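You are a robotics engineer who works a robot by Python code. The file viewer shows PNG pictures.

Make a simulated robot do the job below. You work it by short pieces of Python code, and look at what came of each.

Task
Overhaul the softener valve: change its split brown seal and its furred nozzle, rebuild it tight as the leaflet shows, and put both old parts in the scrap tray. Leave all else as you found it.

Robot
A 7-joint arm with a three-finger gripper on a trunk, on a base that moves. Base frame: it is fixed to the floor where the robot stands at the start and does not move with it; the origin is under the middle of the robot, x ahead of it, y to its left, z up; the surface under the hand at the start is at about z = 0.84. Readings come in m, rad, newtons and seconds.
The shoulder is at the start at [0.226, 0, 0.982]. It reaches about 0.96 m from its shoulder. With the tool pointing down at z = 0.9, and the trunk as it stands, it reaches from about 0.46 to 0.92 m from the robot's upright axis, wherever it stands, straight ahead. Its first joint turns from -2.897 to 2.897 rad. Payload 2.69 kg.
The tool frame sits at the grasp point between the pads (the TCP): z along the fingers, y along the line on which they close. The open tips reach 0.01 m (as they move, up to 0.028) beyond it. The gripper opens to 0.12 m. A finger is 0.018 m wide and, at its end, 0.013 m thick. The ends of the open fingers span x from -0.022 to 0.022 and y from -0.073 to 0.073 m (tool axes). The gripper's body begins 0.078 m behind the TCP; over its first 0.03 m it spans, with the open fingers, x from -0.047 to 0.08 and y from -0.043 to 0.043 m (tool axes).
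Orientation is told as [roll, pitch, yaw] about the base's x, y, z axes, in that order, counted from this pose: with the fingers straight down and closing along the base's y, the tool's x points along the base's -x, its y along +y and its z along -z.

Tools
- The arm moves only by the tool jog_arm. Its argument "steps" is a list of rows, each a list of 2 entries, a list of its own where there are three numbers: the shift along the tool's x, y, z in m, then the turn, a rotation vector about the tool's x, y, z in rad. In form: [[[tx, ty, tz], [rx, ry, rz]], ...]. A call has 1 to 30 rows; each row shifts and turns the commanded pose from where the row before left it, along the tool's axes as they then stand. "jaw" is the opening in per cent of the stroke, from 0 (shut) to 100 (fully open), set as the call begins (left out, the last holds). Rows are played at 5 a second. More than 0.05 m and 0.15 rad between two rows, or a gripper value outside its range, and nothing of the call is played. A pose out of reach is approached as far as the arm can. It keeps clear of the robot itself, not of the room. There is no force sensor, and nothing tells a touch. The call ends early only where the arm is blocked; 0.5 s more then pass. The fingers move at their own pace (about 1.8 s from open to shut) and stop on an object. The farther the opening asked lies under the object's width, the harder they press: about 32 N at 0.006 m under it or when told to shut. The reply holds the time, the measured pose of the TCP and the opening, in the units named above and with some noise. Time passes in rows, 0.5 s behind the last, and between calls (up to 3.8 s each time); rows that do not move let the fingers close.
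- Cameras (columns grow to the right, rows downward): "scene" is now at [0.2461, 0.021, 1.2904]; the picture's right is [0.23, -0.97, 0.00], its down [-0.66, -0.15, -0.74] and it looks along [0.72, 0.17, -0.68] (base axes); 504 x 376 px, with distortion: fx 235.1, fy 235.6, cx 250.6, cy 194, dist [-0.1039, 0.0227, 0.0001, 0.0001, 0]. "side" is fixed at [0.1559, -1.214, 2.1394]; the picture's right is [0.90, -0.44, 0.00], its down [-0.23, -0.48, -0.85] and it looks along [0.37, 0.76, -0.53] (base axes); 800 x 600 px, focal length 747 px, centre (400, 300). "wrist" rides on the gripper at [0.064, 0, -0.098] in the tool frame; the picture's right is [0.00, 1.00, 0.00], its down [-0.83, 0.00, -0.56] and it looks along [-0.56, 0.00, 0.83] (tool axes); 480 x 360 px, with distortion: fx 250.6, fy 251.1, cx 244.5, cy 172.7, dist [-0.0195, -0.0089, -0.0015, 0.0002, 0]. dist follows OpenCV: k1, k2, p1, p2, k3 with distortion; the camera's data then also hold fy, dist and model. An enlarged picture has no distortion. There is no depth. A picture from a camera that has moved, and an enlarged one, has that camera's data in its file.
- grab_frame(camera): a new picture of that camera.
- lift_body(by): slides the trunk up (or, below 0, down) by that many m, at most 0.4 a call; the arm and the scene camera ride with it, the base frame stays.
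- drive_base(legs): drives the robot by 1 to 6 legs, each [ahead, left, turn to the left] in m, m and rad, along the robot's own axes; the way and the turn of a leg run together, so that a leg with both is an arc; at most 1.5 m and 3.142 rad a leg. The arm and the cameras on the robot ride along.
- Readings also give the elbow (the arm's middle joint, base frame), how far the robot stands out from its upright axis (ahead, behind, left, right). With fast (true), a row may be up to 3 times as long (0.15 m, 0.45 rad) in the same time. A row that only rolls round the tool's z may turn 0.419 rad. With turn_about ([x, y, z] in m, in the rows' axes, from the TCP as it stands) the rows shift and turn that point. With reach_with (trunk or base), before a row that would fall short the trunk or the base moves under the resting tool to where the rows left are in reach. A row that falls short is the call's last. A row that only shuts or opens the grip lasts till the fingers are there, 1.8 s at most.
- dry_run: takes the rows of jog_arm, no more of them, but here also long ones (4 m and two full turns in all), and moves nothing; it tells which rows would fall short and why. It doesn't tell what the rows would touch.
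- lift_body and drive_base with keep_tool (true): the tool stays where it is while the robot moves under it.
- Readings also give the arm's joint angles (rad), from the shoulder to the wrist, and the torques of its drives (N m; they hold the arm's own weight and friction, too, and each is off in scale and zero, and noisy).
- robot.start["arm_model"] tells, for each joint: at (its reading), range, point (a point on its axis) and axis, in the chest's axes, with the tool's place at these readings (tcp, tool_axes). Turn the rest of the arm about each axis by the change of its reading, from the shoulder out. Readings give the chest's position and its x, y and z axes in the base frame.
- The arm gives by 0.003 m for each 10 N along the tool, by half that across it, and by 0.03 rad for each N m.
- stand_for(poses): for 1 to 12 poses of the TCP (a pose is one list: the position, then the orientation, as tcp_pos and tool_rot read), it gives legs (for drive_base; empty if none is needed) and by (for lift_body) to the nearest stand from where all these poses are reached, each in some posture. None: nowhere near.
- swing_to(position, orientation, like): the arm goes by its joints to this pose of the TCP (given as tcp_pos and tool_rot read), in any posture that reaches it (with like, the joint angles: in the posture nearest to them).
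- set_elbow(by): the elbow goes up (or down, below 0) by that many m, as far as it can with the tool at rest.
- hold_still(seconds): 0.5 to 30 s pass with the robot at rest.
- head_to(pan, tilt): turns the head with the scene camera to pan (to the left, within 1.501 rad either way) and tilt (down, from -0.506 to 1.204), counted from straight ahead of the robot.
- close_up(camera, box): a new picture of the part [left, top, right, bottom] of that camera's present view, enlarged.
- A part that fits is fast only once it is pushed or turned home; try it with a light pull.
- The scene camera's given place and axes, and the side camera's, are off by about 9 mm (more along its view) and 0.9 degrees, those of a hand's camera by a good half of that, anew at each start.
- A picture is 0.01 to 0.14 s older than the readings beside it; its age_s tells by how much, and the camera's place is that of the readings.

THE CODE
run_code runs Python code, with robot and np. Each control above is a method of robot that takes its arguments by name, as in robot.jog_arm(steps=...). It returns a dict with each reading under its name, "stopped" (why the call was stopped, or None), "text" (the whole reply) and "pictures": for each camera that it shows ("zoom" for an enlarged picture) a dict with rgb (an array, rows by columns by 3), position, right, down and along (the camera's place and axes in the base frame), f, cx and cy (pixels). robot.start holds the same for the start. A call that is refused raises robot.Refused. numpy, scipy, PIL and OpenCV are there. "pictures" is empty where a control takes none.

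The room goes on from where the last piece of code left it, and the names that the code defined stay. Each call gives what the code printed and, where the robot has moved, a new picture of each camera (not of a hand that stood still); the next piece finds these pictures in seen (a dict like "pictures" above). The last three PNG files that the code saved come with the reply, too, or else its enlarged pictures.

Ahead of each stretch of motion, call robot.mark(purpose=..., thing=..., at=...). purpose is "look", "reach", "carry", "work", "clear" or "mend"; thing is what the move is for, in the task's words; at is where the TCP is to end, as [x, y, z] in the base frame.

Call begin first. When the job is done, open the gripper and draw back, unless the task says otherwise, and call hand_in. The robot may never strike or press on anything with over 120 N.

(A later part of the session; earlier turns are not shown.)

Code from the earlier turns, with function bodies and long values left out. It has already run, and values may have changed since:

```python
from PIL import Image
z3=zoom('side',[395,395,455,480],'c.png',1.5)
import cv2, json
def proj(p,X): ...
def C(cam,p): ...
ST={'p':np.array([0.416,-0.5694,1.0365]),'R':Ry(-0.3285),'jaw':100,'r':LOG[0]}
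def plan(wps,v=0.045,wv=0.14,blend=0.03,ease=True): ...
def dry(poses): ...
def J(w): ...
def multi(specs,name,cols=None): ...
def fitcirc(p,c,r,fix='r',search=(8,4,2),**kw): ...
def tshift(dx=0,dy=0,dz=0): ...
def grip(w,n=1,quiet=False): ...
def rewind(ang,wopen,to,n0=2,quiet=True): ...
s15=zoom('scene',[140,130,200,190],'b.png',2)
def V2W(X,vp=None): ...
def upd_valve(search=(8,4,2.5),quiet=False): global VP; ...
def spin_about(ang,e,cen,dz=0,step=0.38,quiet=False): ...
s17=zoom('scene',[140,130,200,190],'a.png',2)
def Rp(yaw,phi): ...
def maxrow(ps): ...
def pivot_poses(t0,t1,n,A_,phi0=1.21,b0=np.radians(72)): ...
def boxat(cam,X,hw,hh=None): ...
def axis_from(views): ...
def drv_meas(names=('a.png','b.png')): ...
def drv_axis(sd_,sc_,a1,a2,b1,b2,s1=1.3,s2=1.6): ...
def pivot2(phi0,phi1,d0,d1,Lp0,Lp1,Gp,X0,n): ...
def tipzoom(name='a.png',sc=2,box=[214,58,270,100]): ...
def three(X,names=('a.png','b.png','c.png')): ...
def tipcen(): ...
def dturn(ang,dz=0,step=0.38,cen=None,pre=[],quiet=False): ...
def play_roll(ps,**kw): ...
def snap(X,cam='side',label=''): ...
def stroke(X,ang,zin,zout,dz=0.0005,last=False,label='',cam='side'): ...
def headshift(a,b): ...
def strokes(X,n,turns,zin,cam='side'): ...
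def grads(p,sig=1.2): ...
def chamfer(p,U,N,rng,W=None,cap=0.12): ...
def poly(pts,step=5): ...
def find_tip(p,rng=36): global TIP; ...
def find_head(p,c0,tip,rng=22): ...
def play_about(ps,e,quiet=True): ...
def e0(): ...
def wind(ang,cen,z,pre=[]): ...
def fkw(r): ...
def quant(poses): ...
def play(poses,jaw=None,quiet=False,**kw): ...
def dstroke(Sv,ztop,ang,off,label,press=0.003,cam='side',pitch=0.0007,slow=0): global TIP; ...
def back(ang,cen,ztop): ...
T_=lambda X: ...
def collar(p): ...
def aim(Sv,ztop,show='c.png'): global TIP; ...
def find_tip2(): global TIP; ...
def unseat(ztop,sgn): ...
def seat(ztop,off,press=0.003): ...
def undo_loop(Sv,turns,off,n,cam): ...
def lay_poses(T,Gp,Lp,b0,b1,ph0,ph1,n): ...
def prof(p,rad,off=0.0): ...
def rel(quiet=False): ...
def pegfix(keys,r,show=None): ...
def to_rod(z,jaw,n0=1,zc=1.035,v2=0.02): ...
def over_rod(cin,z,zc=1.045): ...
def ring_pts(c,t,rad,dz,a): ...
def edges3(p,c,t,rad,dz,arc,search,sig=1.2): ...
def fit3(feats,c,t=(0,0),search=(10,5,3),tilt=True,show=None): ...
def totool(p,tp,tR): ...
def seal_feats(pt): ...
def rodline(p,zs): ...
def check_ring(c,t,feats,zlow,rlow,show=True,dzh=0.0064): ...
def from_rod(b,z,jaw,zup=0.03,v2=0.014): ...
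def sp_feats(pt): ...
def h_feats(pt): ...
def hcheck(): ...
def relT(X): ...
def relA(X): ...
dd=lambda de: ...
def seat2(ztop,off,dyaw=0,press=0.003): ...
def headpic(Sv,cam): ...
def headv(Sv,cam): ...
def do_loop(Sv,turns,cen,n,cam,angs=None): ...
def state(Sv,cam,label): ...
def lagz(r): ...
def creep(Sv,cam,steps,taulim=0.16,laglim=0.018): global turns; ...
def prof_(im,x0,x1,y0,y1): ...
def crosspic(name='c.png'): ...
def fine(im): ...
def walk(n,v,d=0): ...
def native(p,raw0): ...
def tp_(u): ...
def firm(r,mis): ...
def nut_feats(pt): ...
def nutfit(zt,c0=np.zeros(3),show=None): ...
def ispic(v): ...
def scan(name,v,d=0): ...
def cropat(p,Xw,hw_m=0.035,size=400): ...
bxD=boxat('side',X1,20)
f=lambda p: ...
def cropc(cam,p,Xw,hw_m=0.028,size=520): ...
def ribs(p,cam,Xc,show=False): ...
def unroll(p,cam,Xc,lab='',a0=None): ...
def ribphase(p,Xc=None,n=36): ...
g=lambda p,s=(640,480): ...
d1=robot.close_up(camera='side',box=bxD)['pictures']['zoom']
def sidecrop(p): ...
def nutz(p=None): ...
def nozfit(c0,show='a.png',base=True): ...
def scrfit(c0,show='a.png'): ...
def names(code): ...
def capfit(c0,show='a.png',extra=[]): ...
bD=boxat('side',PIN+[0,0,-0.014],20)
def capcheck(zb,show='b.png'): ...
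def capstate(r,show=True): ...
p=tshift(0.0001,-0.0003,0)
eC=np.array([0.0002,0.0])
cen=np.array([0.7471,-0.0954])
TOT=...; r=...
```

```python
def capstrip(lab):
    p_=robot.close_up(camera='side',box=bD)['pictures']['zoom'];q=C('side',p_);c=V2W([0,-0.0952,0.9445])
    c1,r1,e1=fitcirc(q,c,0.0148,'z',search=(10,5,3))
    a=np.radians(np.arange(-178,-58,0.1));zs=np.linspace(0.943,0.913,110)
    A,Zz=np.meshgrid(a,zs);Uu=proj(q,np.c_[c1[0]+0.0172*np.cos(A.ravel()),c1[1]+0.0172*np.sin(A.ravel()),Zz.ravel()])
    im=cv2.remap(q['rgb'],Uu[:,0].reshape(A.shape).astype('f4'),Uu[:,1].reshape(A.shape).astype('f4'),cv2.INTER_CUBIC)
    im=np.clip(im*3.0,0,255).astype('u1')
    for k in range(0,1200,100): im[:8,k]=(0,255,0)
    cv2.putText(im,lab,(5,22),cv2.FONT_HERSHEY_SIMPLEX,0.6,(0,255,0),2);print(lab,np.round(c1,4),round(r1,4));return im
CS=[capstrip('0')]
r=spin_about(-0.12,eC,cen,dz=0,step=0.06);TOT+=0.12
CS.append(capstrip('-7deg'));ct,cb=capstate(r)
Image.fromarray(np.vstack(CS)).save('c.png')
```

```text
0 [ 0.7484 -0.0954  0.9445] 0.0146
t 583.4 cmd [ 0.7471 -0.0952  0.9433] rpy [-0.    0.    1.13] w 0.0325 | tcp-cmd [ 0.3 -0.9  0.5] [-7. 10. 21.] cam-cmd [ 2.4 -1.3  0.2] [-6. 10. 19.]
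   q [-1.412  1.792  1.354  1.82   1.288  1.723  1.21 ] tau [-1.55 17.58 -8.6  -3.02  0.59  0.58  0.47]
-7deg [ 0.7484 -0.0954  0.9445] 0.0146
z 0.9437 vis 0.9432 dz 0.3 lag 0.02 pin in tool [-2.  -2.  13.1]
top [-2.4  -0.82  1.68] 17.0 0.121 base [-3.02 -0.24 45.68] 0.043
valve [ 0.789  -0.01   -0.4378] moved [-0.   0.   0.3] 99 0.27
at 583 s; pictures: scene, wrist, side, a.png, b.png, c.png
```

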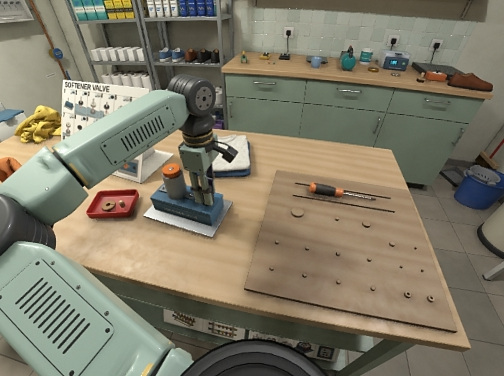

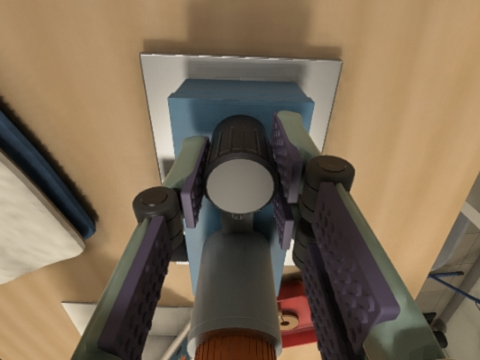

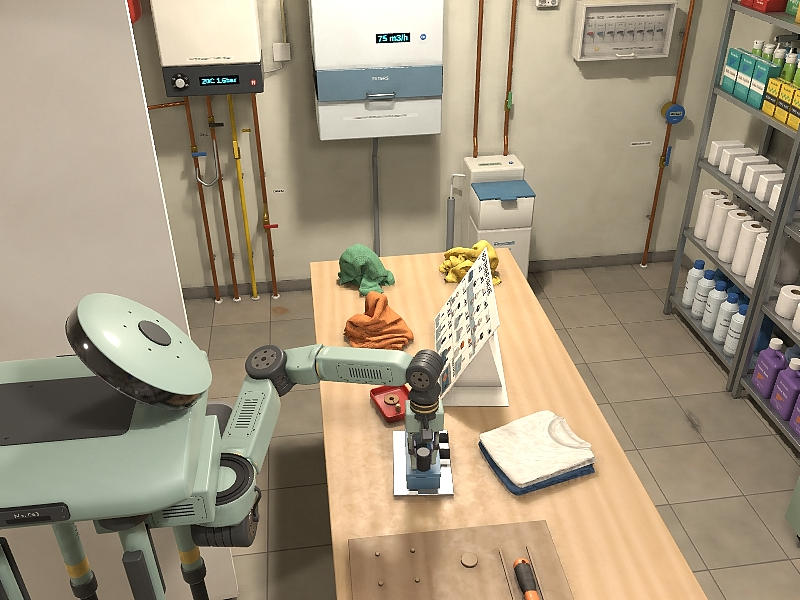

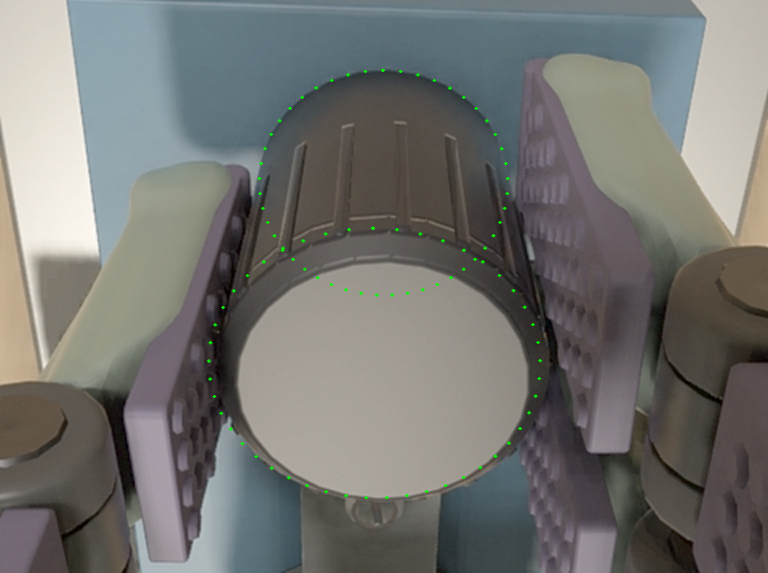

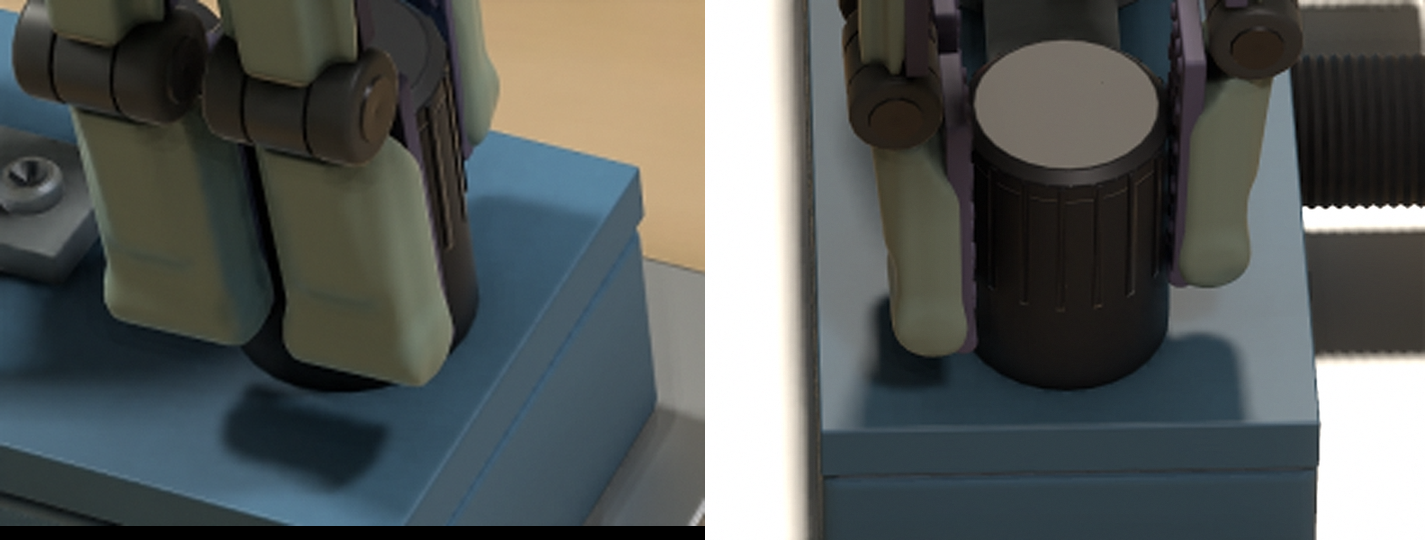

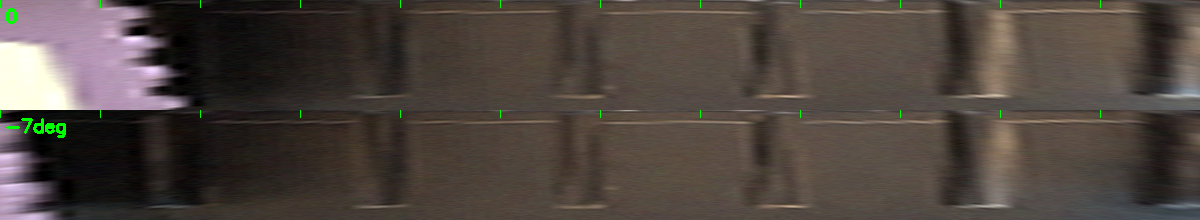

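```python
robot.mark(purpose='clear',thing='black cap',at=[0.66,-0.12,1.10])
r=grip(0.06,1)
p=ST['p'].copy();R=ST['R'].copy()
ps=plan([(np.r_[p[:2],1.03],R,0.03),(np.array([0.66,-0.12,1.10]),R,0.04)],blend=0.03);dry(ps)
r=play(ps,jaw=100)
upd_valve()
X=V2W([0,-0.045,0.93])
multi([('scene',boxat('scene',X,48),1.6),('side',boxat('side',X+[0,0.03,0],64),1.0)],'a.png')
XT=np.array([0.812,0.172,0.85])
multi([('scene',boxat('scene',XT,36),1.4),('scene',boxat('scene',[0.72,-0.45,0.85],100),1.4)],'b.png');
```

```text
t 584.1 cmd [ 0.7471 -0.0952  0.9433] rpy [-0.    0.    1.13] w 0.0599 | tcp-cmd [ 2.  -0.1 -0.2] [-0.  2.  6.] cam-cmd [ 0.7 -1.   0.4] [0. 1. 5.]
   q [-1.414  1.792  1.353  1.826  1.297  1.721  1.222] tau [-0.31 16.82 -8.71 -2.53 -0.34 -0.05 -0.06]
every row is in reach
t 586.0 cmd [ 0.6599 -0.12    1.1   ] rpy [-0.    0.    1.13] w 0.1195 | tcp-cmd [2.1 1.7 0.3] [ 0. -0.  7.] cam-cmd [2.8 1.3 0.5] [-1. -2.  6.]
   q [-1.492  1.97   1.018  1.852  0.997  1.934  1.094] tau [ 0.09 14.29 -7.09 -4.39 -0.35  0.01 -0.01]
valve [ 0.7893 -0.0095 -0.4394] moved [ 0.3  0.4 -1.5] 201 0.46
at 586 s; pictures: scene, wrist, side, a.png, b.png
```

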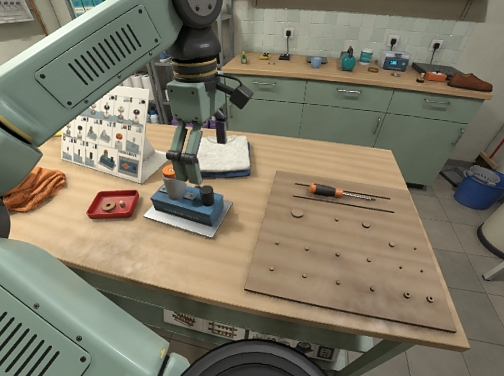

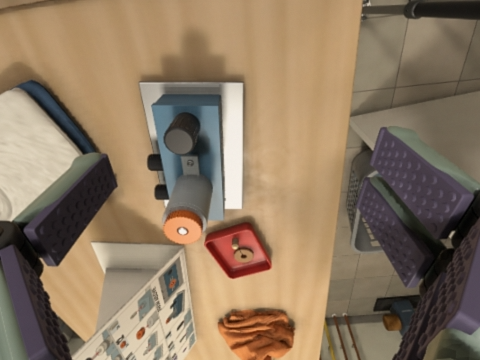

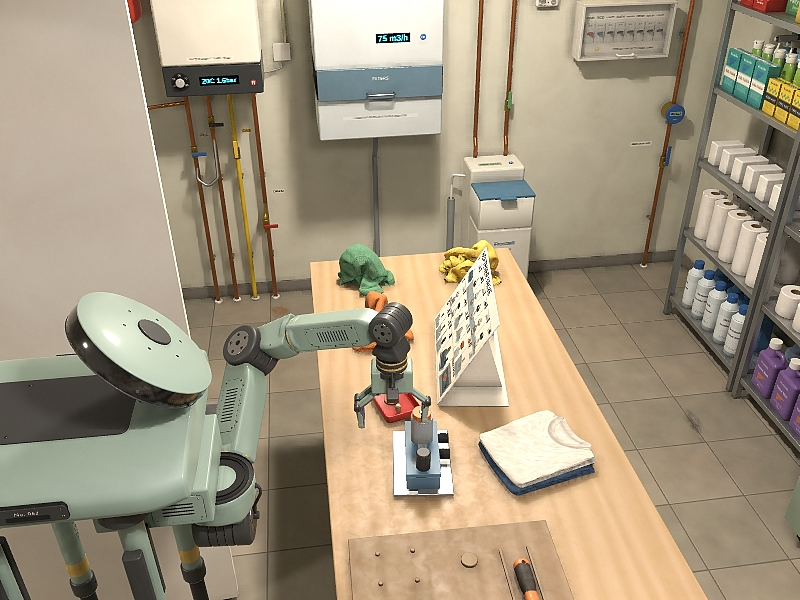

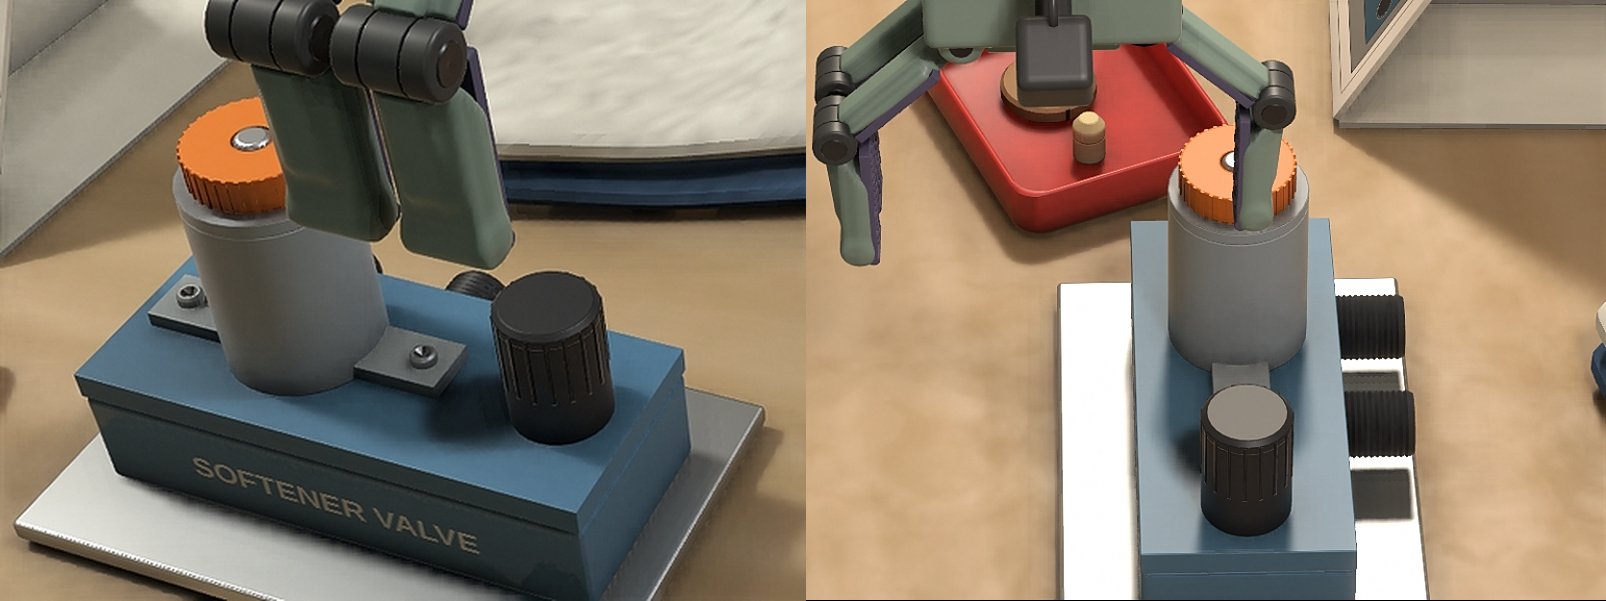

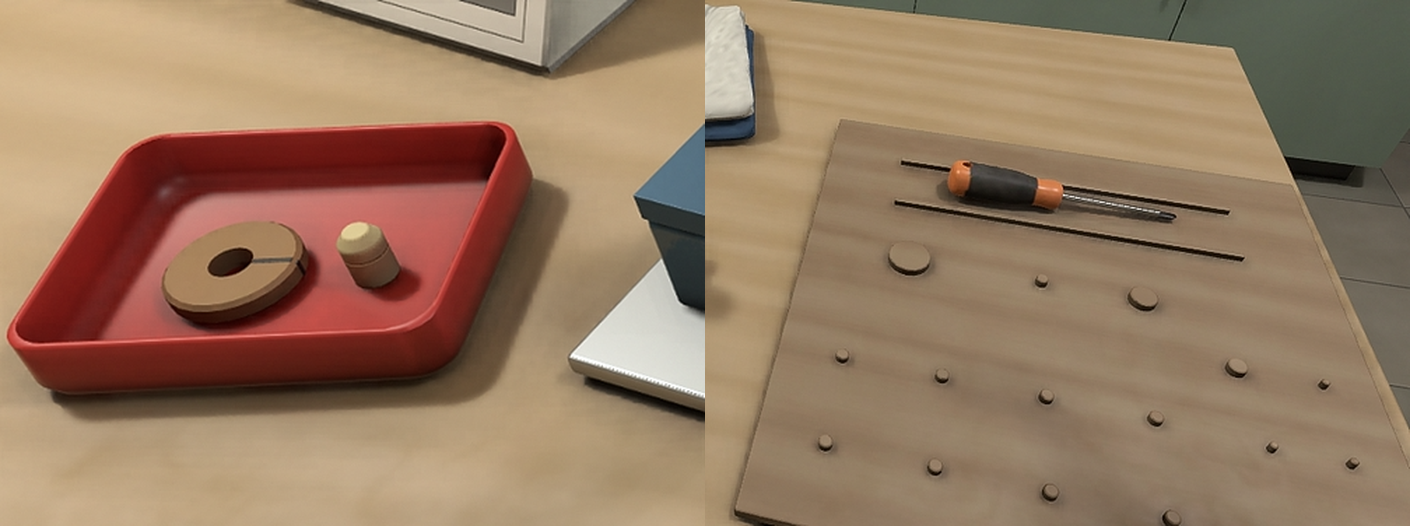

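```python
X1=V2W([0,0,0.978]);X0=np.array([0.7883,-0.0069,0.978]);X2=np.array([0.7888,-0.0097,0.978])
pS_=robot.close_up(camera='scene',box=boxat('scene',X1,14))['pictures']['zoom'];pD_=robot.close_up(camera='side',box=bxD)['pictures']['zoom']
row1=[];row2=[]
for n,p_,Xw in [('at start',z3,X0),('off its seat',d1,X1),('now',pD_,X1)]:
    im=cropc('side',p_,Xw,size=480);cv2.putText(im,n,(5,20),cv2.FONT_HERSHEY_SIMPLEX,0.7,(0,255,0),2);row1.append(im)
for n,p_,Xw in [('at start',s15,X0),('off its seat',s17,X2),('now',pS_,X1)]:
    im=cropc('scene',p_,Xw,size=480);cv2.putText(im,n,(5,20),cv2.FONT_HERSHEY_SIMPLEX,0.7,(0,255,0),2);row2.append(im)
Image.fromarray(np.vstack([np.hstack(row1),np.hstack(row2)])).save('a.png')
pC=robot.close_up(camera='side',box=bD)['pictures']['zoom']
Image.fromarray(np.hstack([cropc('side',z3,[0.7434,-0.0908,0.921],0.04),cropc('side',robot.close_up(camera='side',box=boxat('side',V2W([0,-0.0952,0.921]),26))['pictures']['zoom'],V2W([0,-0.0952,0.921]),0.04)])).save('b.png')
o=np.hstack([robot.start['pictures']['side']['rgb'][230:600,280:680],robot.grab_frame(camera='side')['pictures']['side']['rgb'][230:600,280:680]])
Image.fromarray(cv2.resize(o,None,fx=1.8,fy=1.8,interpolation=cv2.INTER_CUBIC)).save('c.png')
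```

```text
at 586 s; pictures: a.png, b.png, c.png
```

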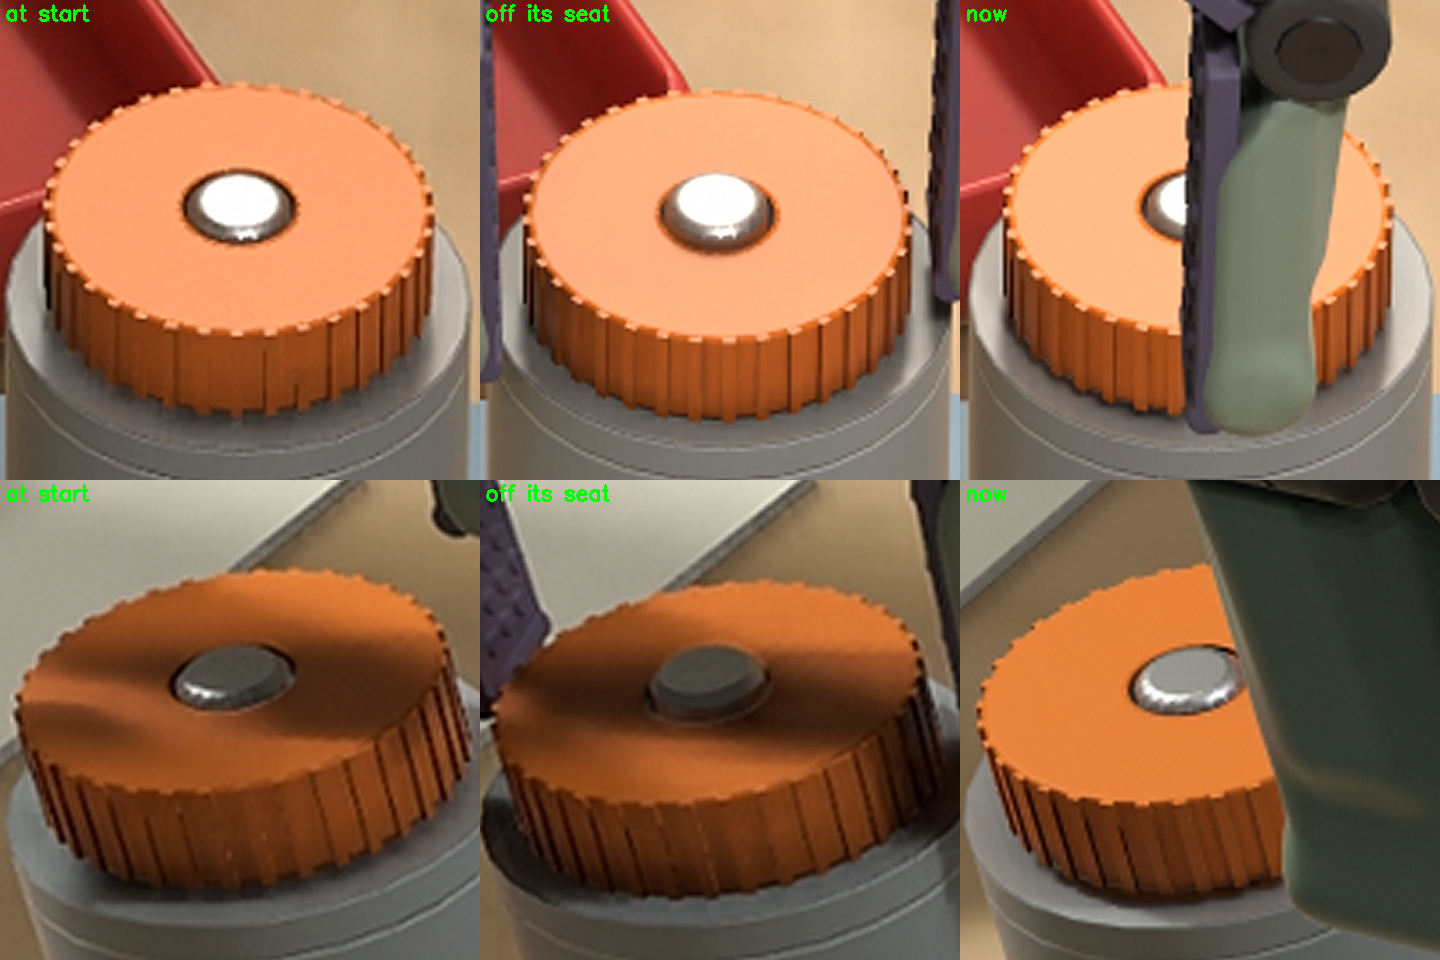

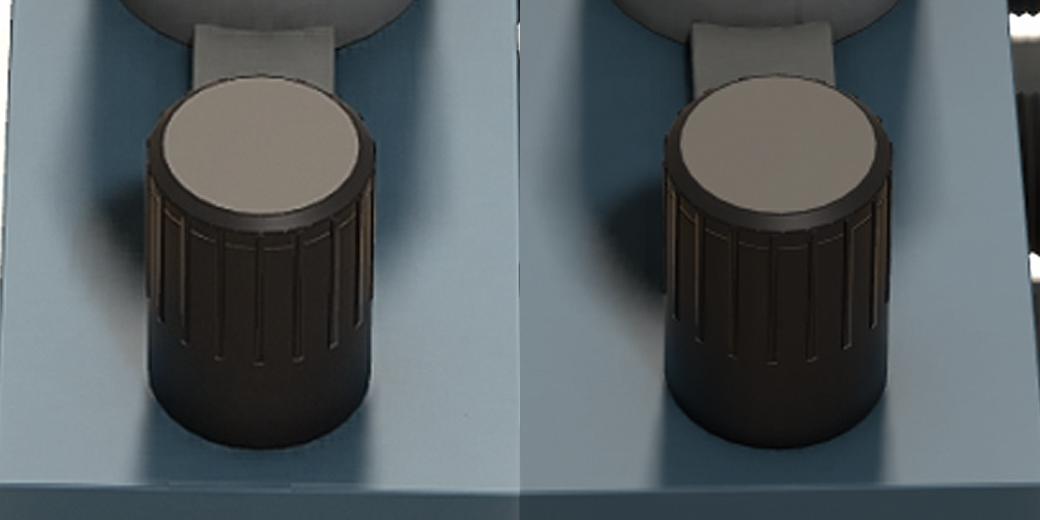

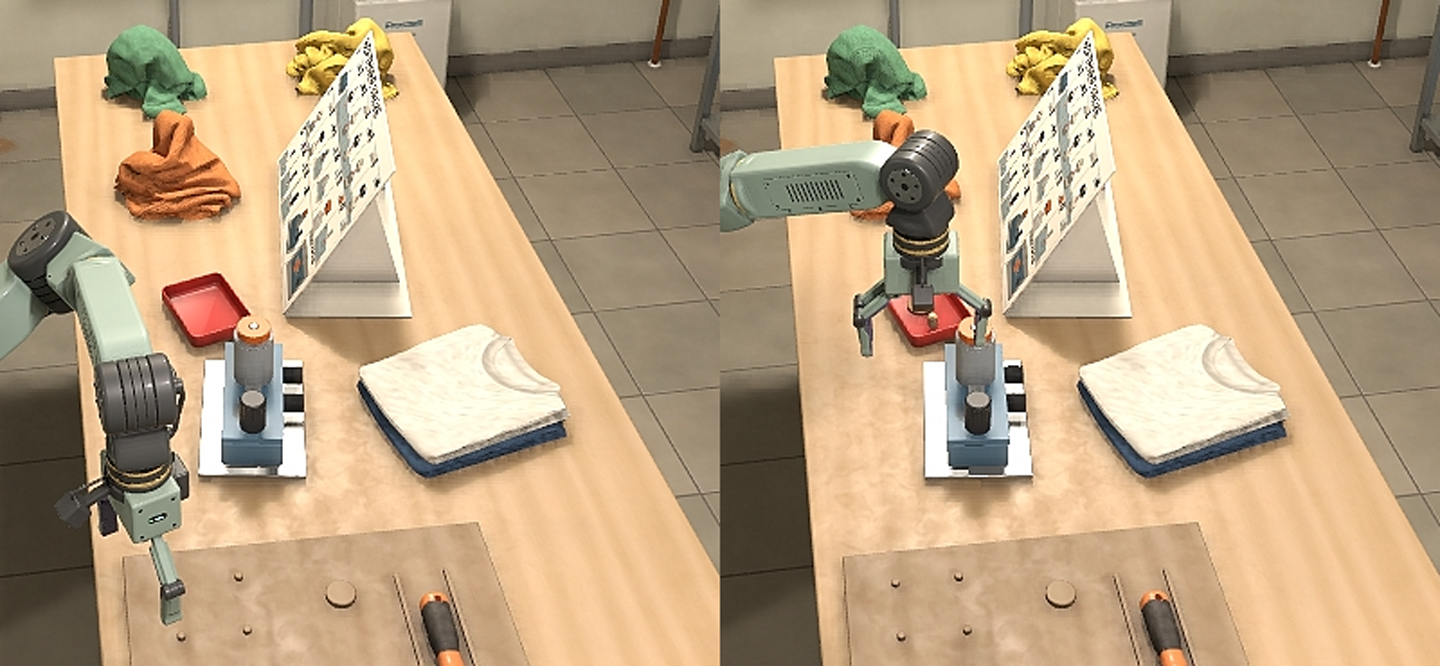

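Request:
hand_in()

```text
Handed in.
```

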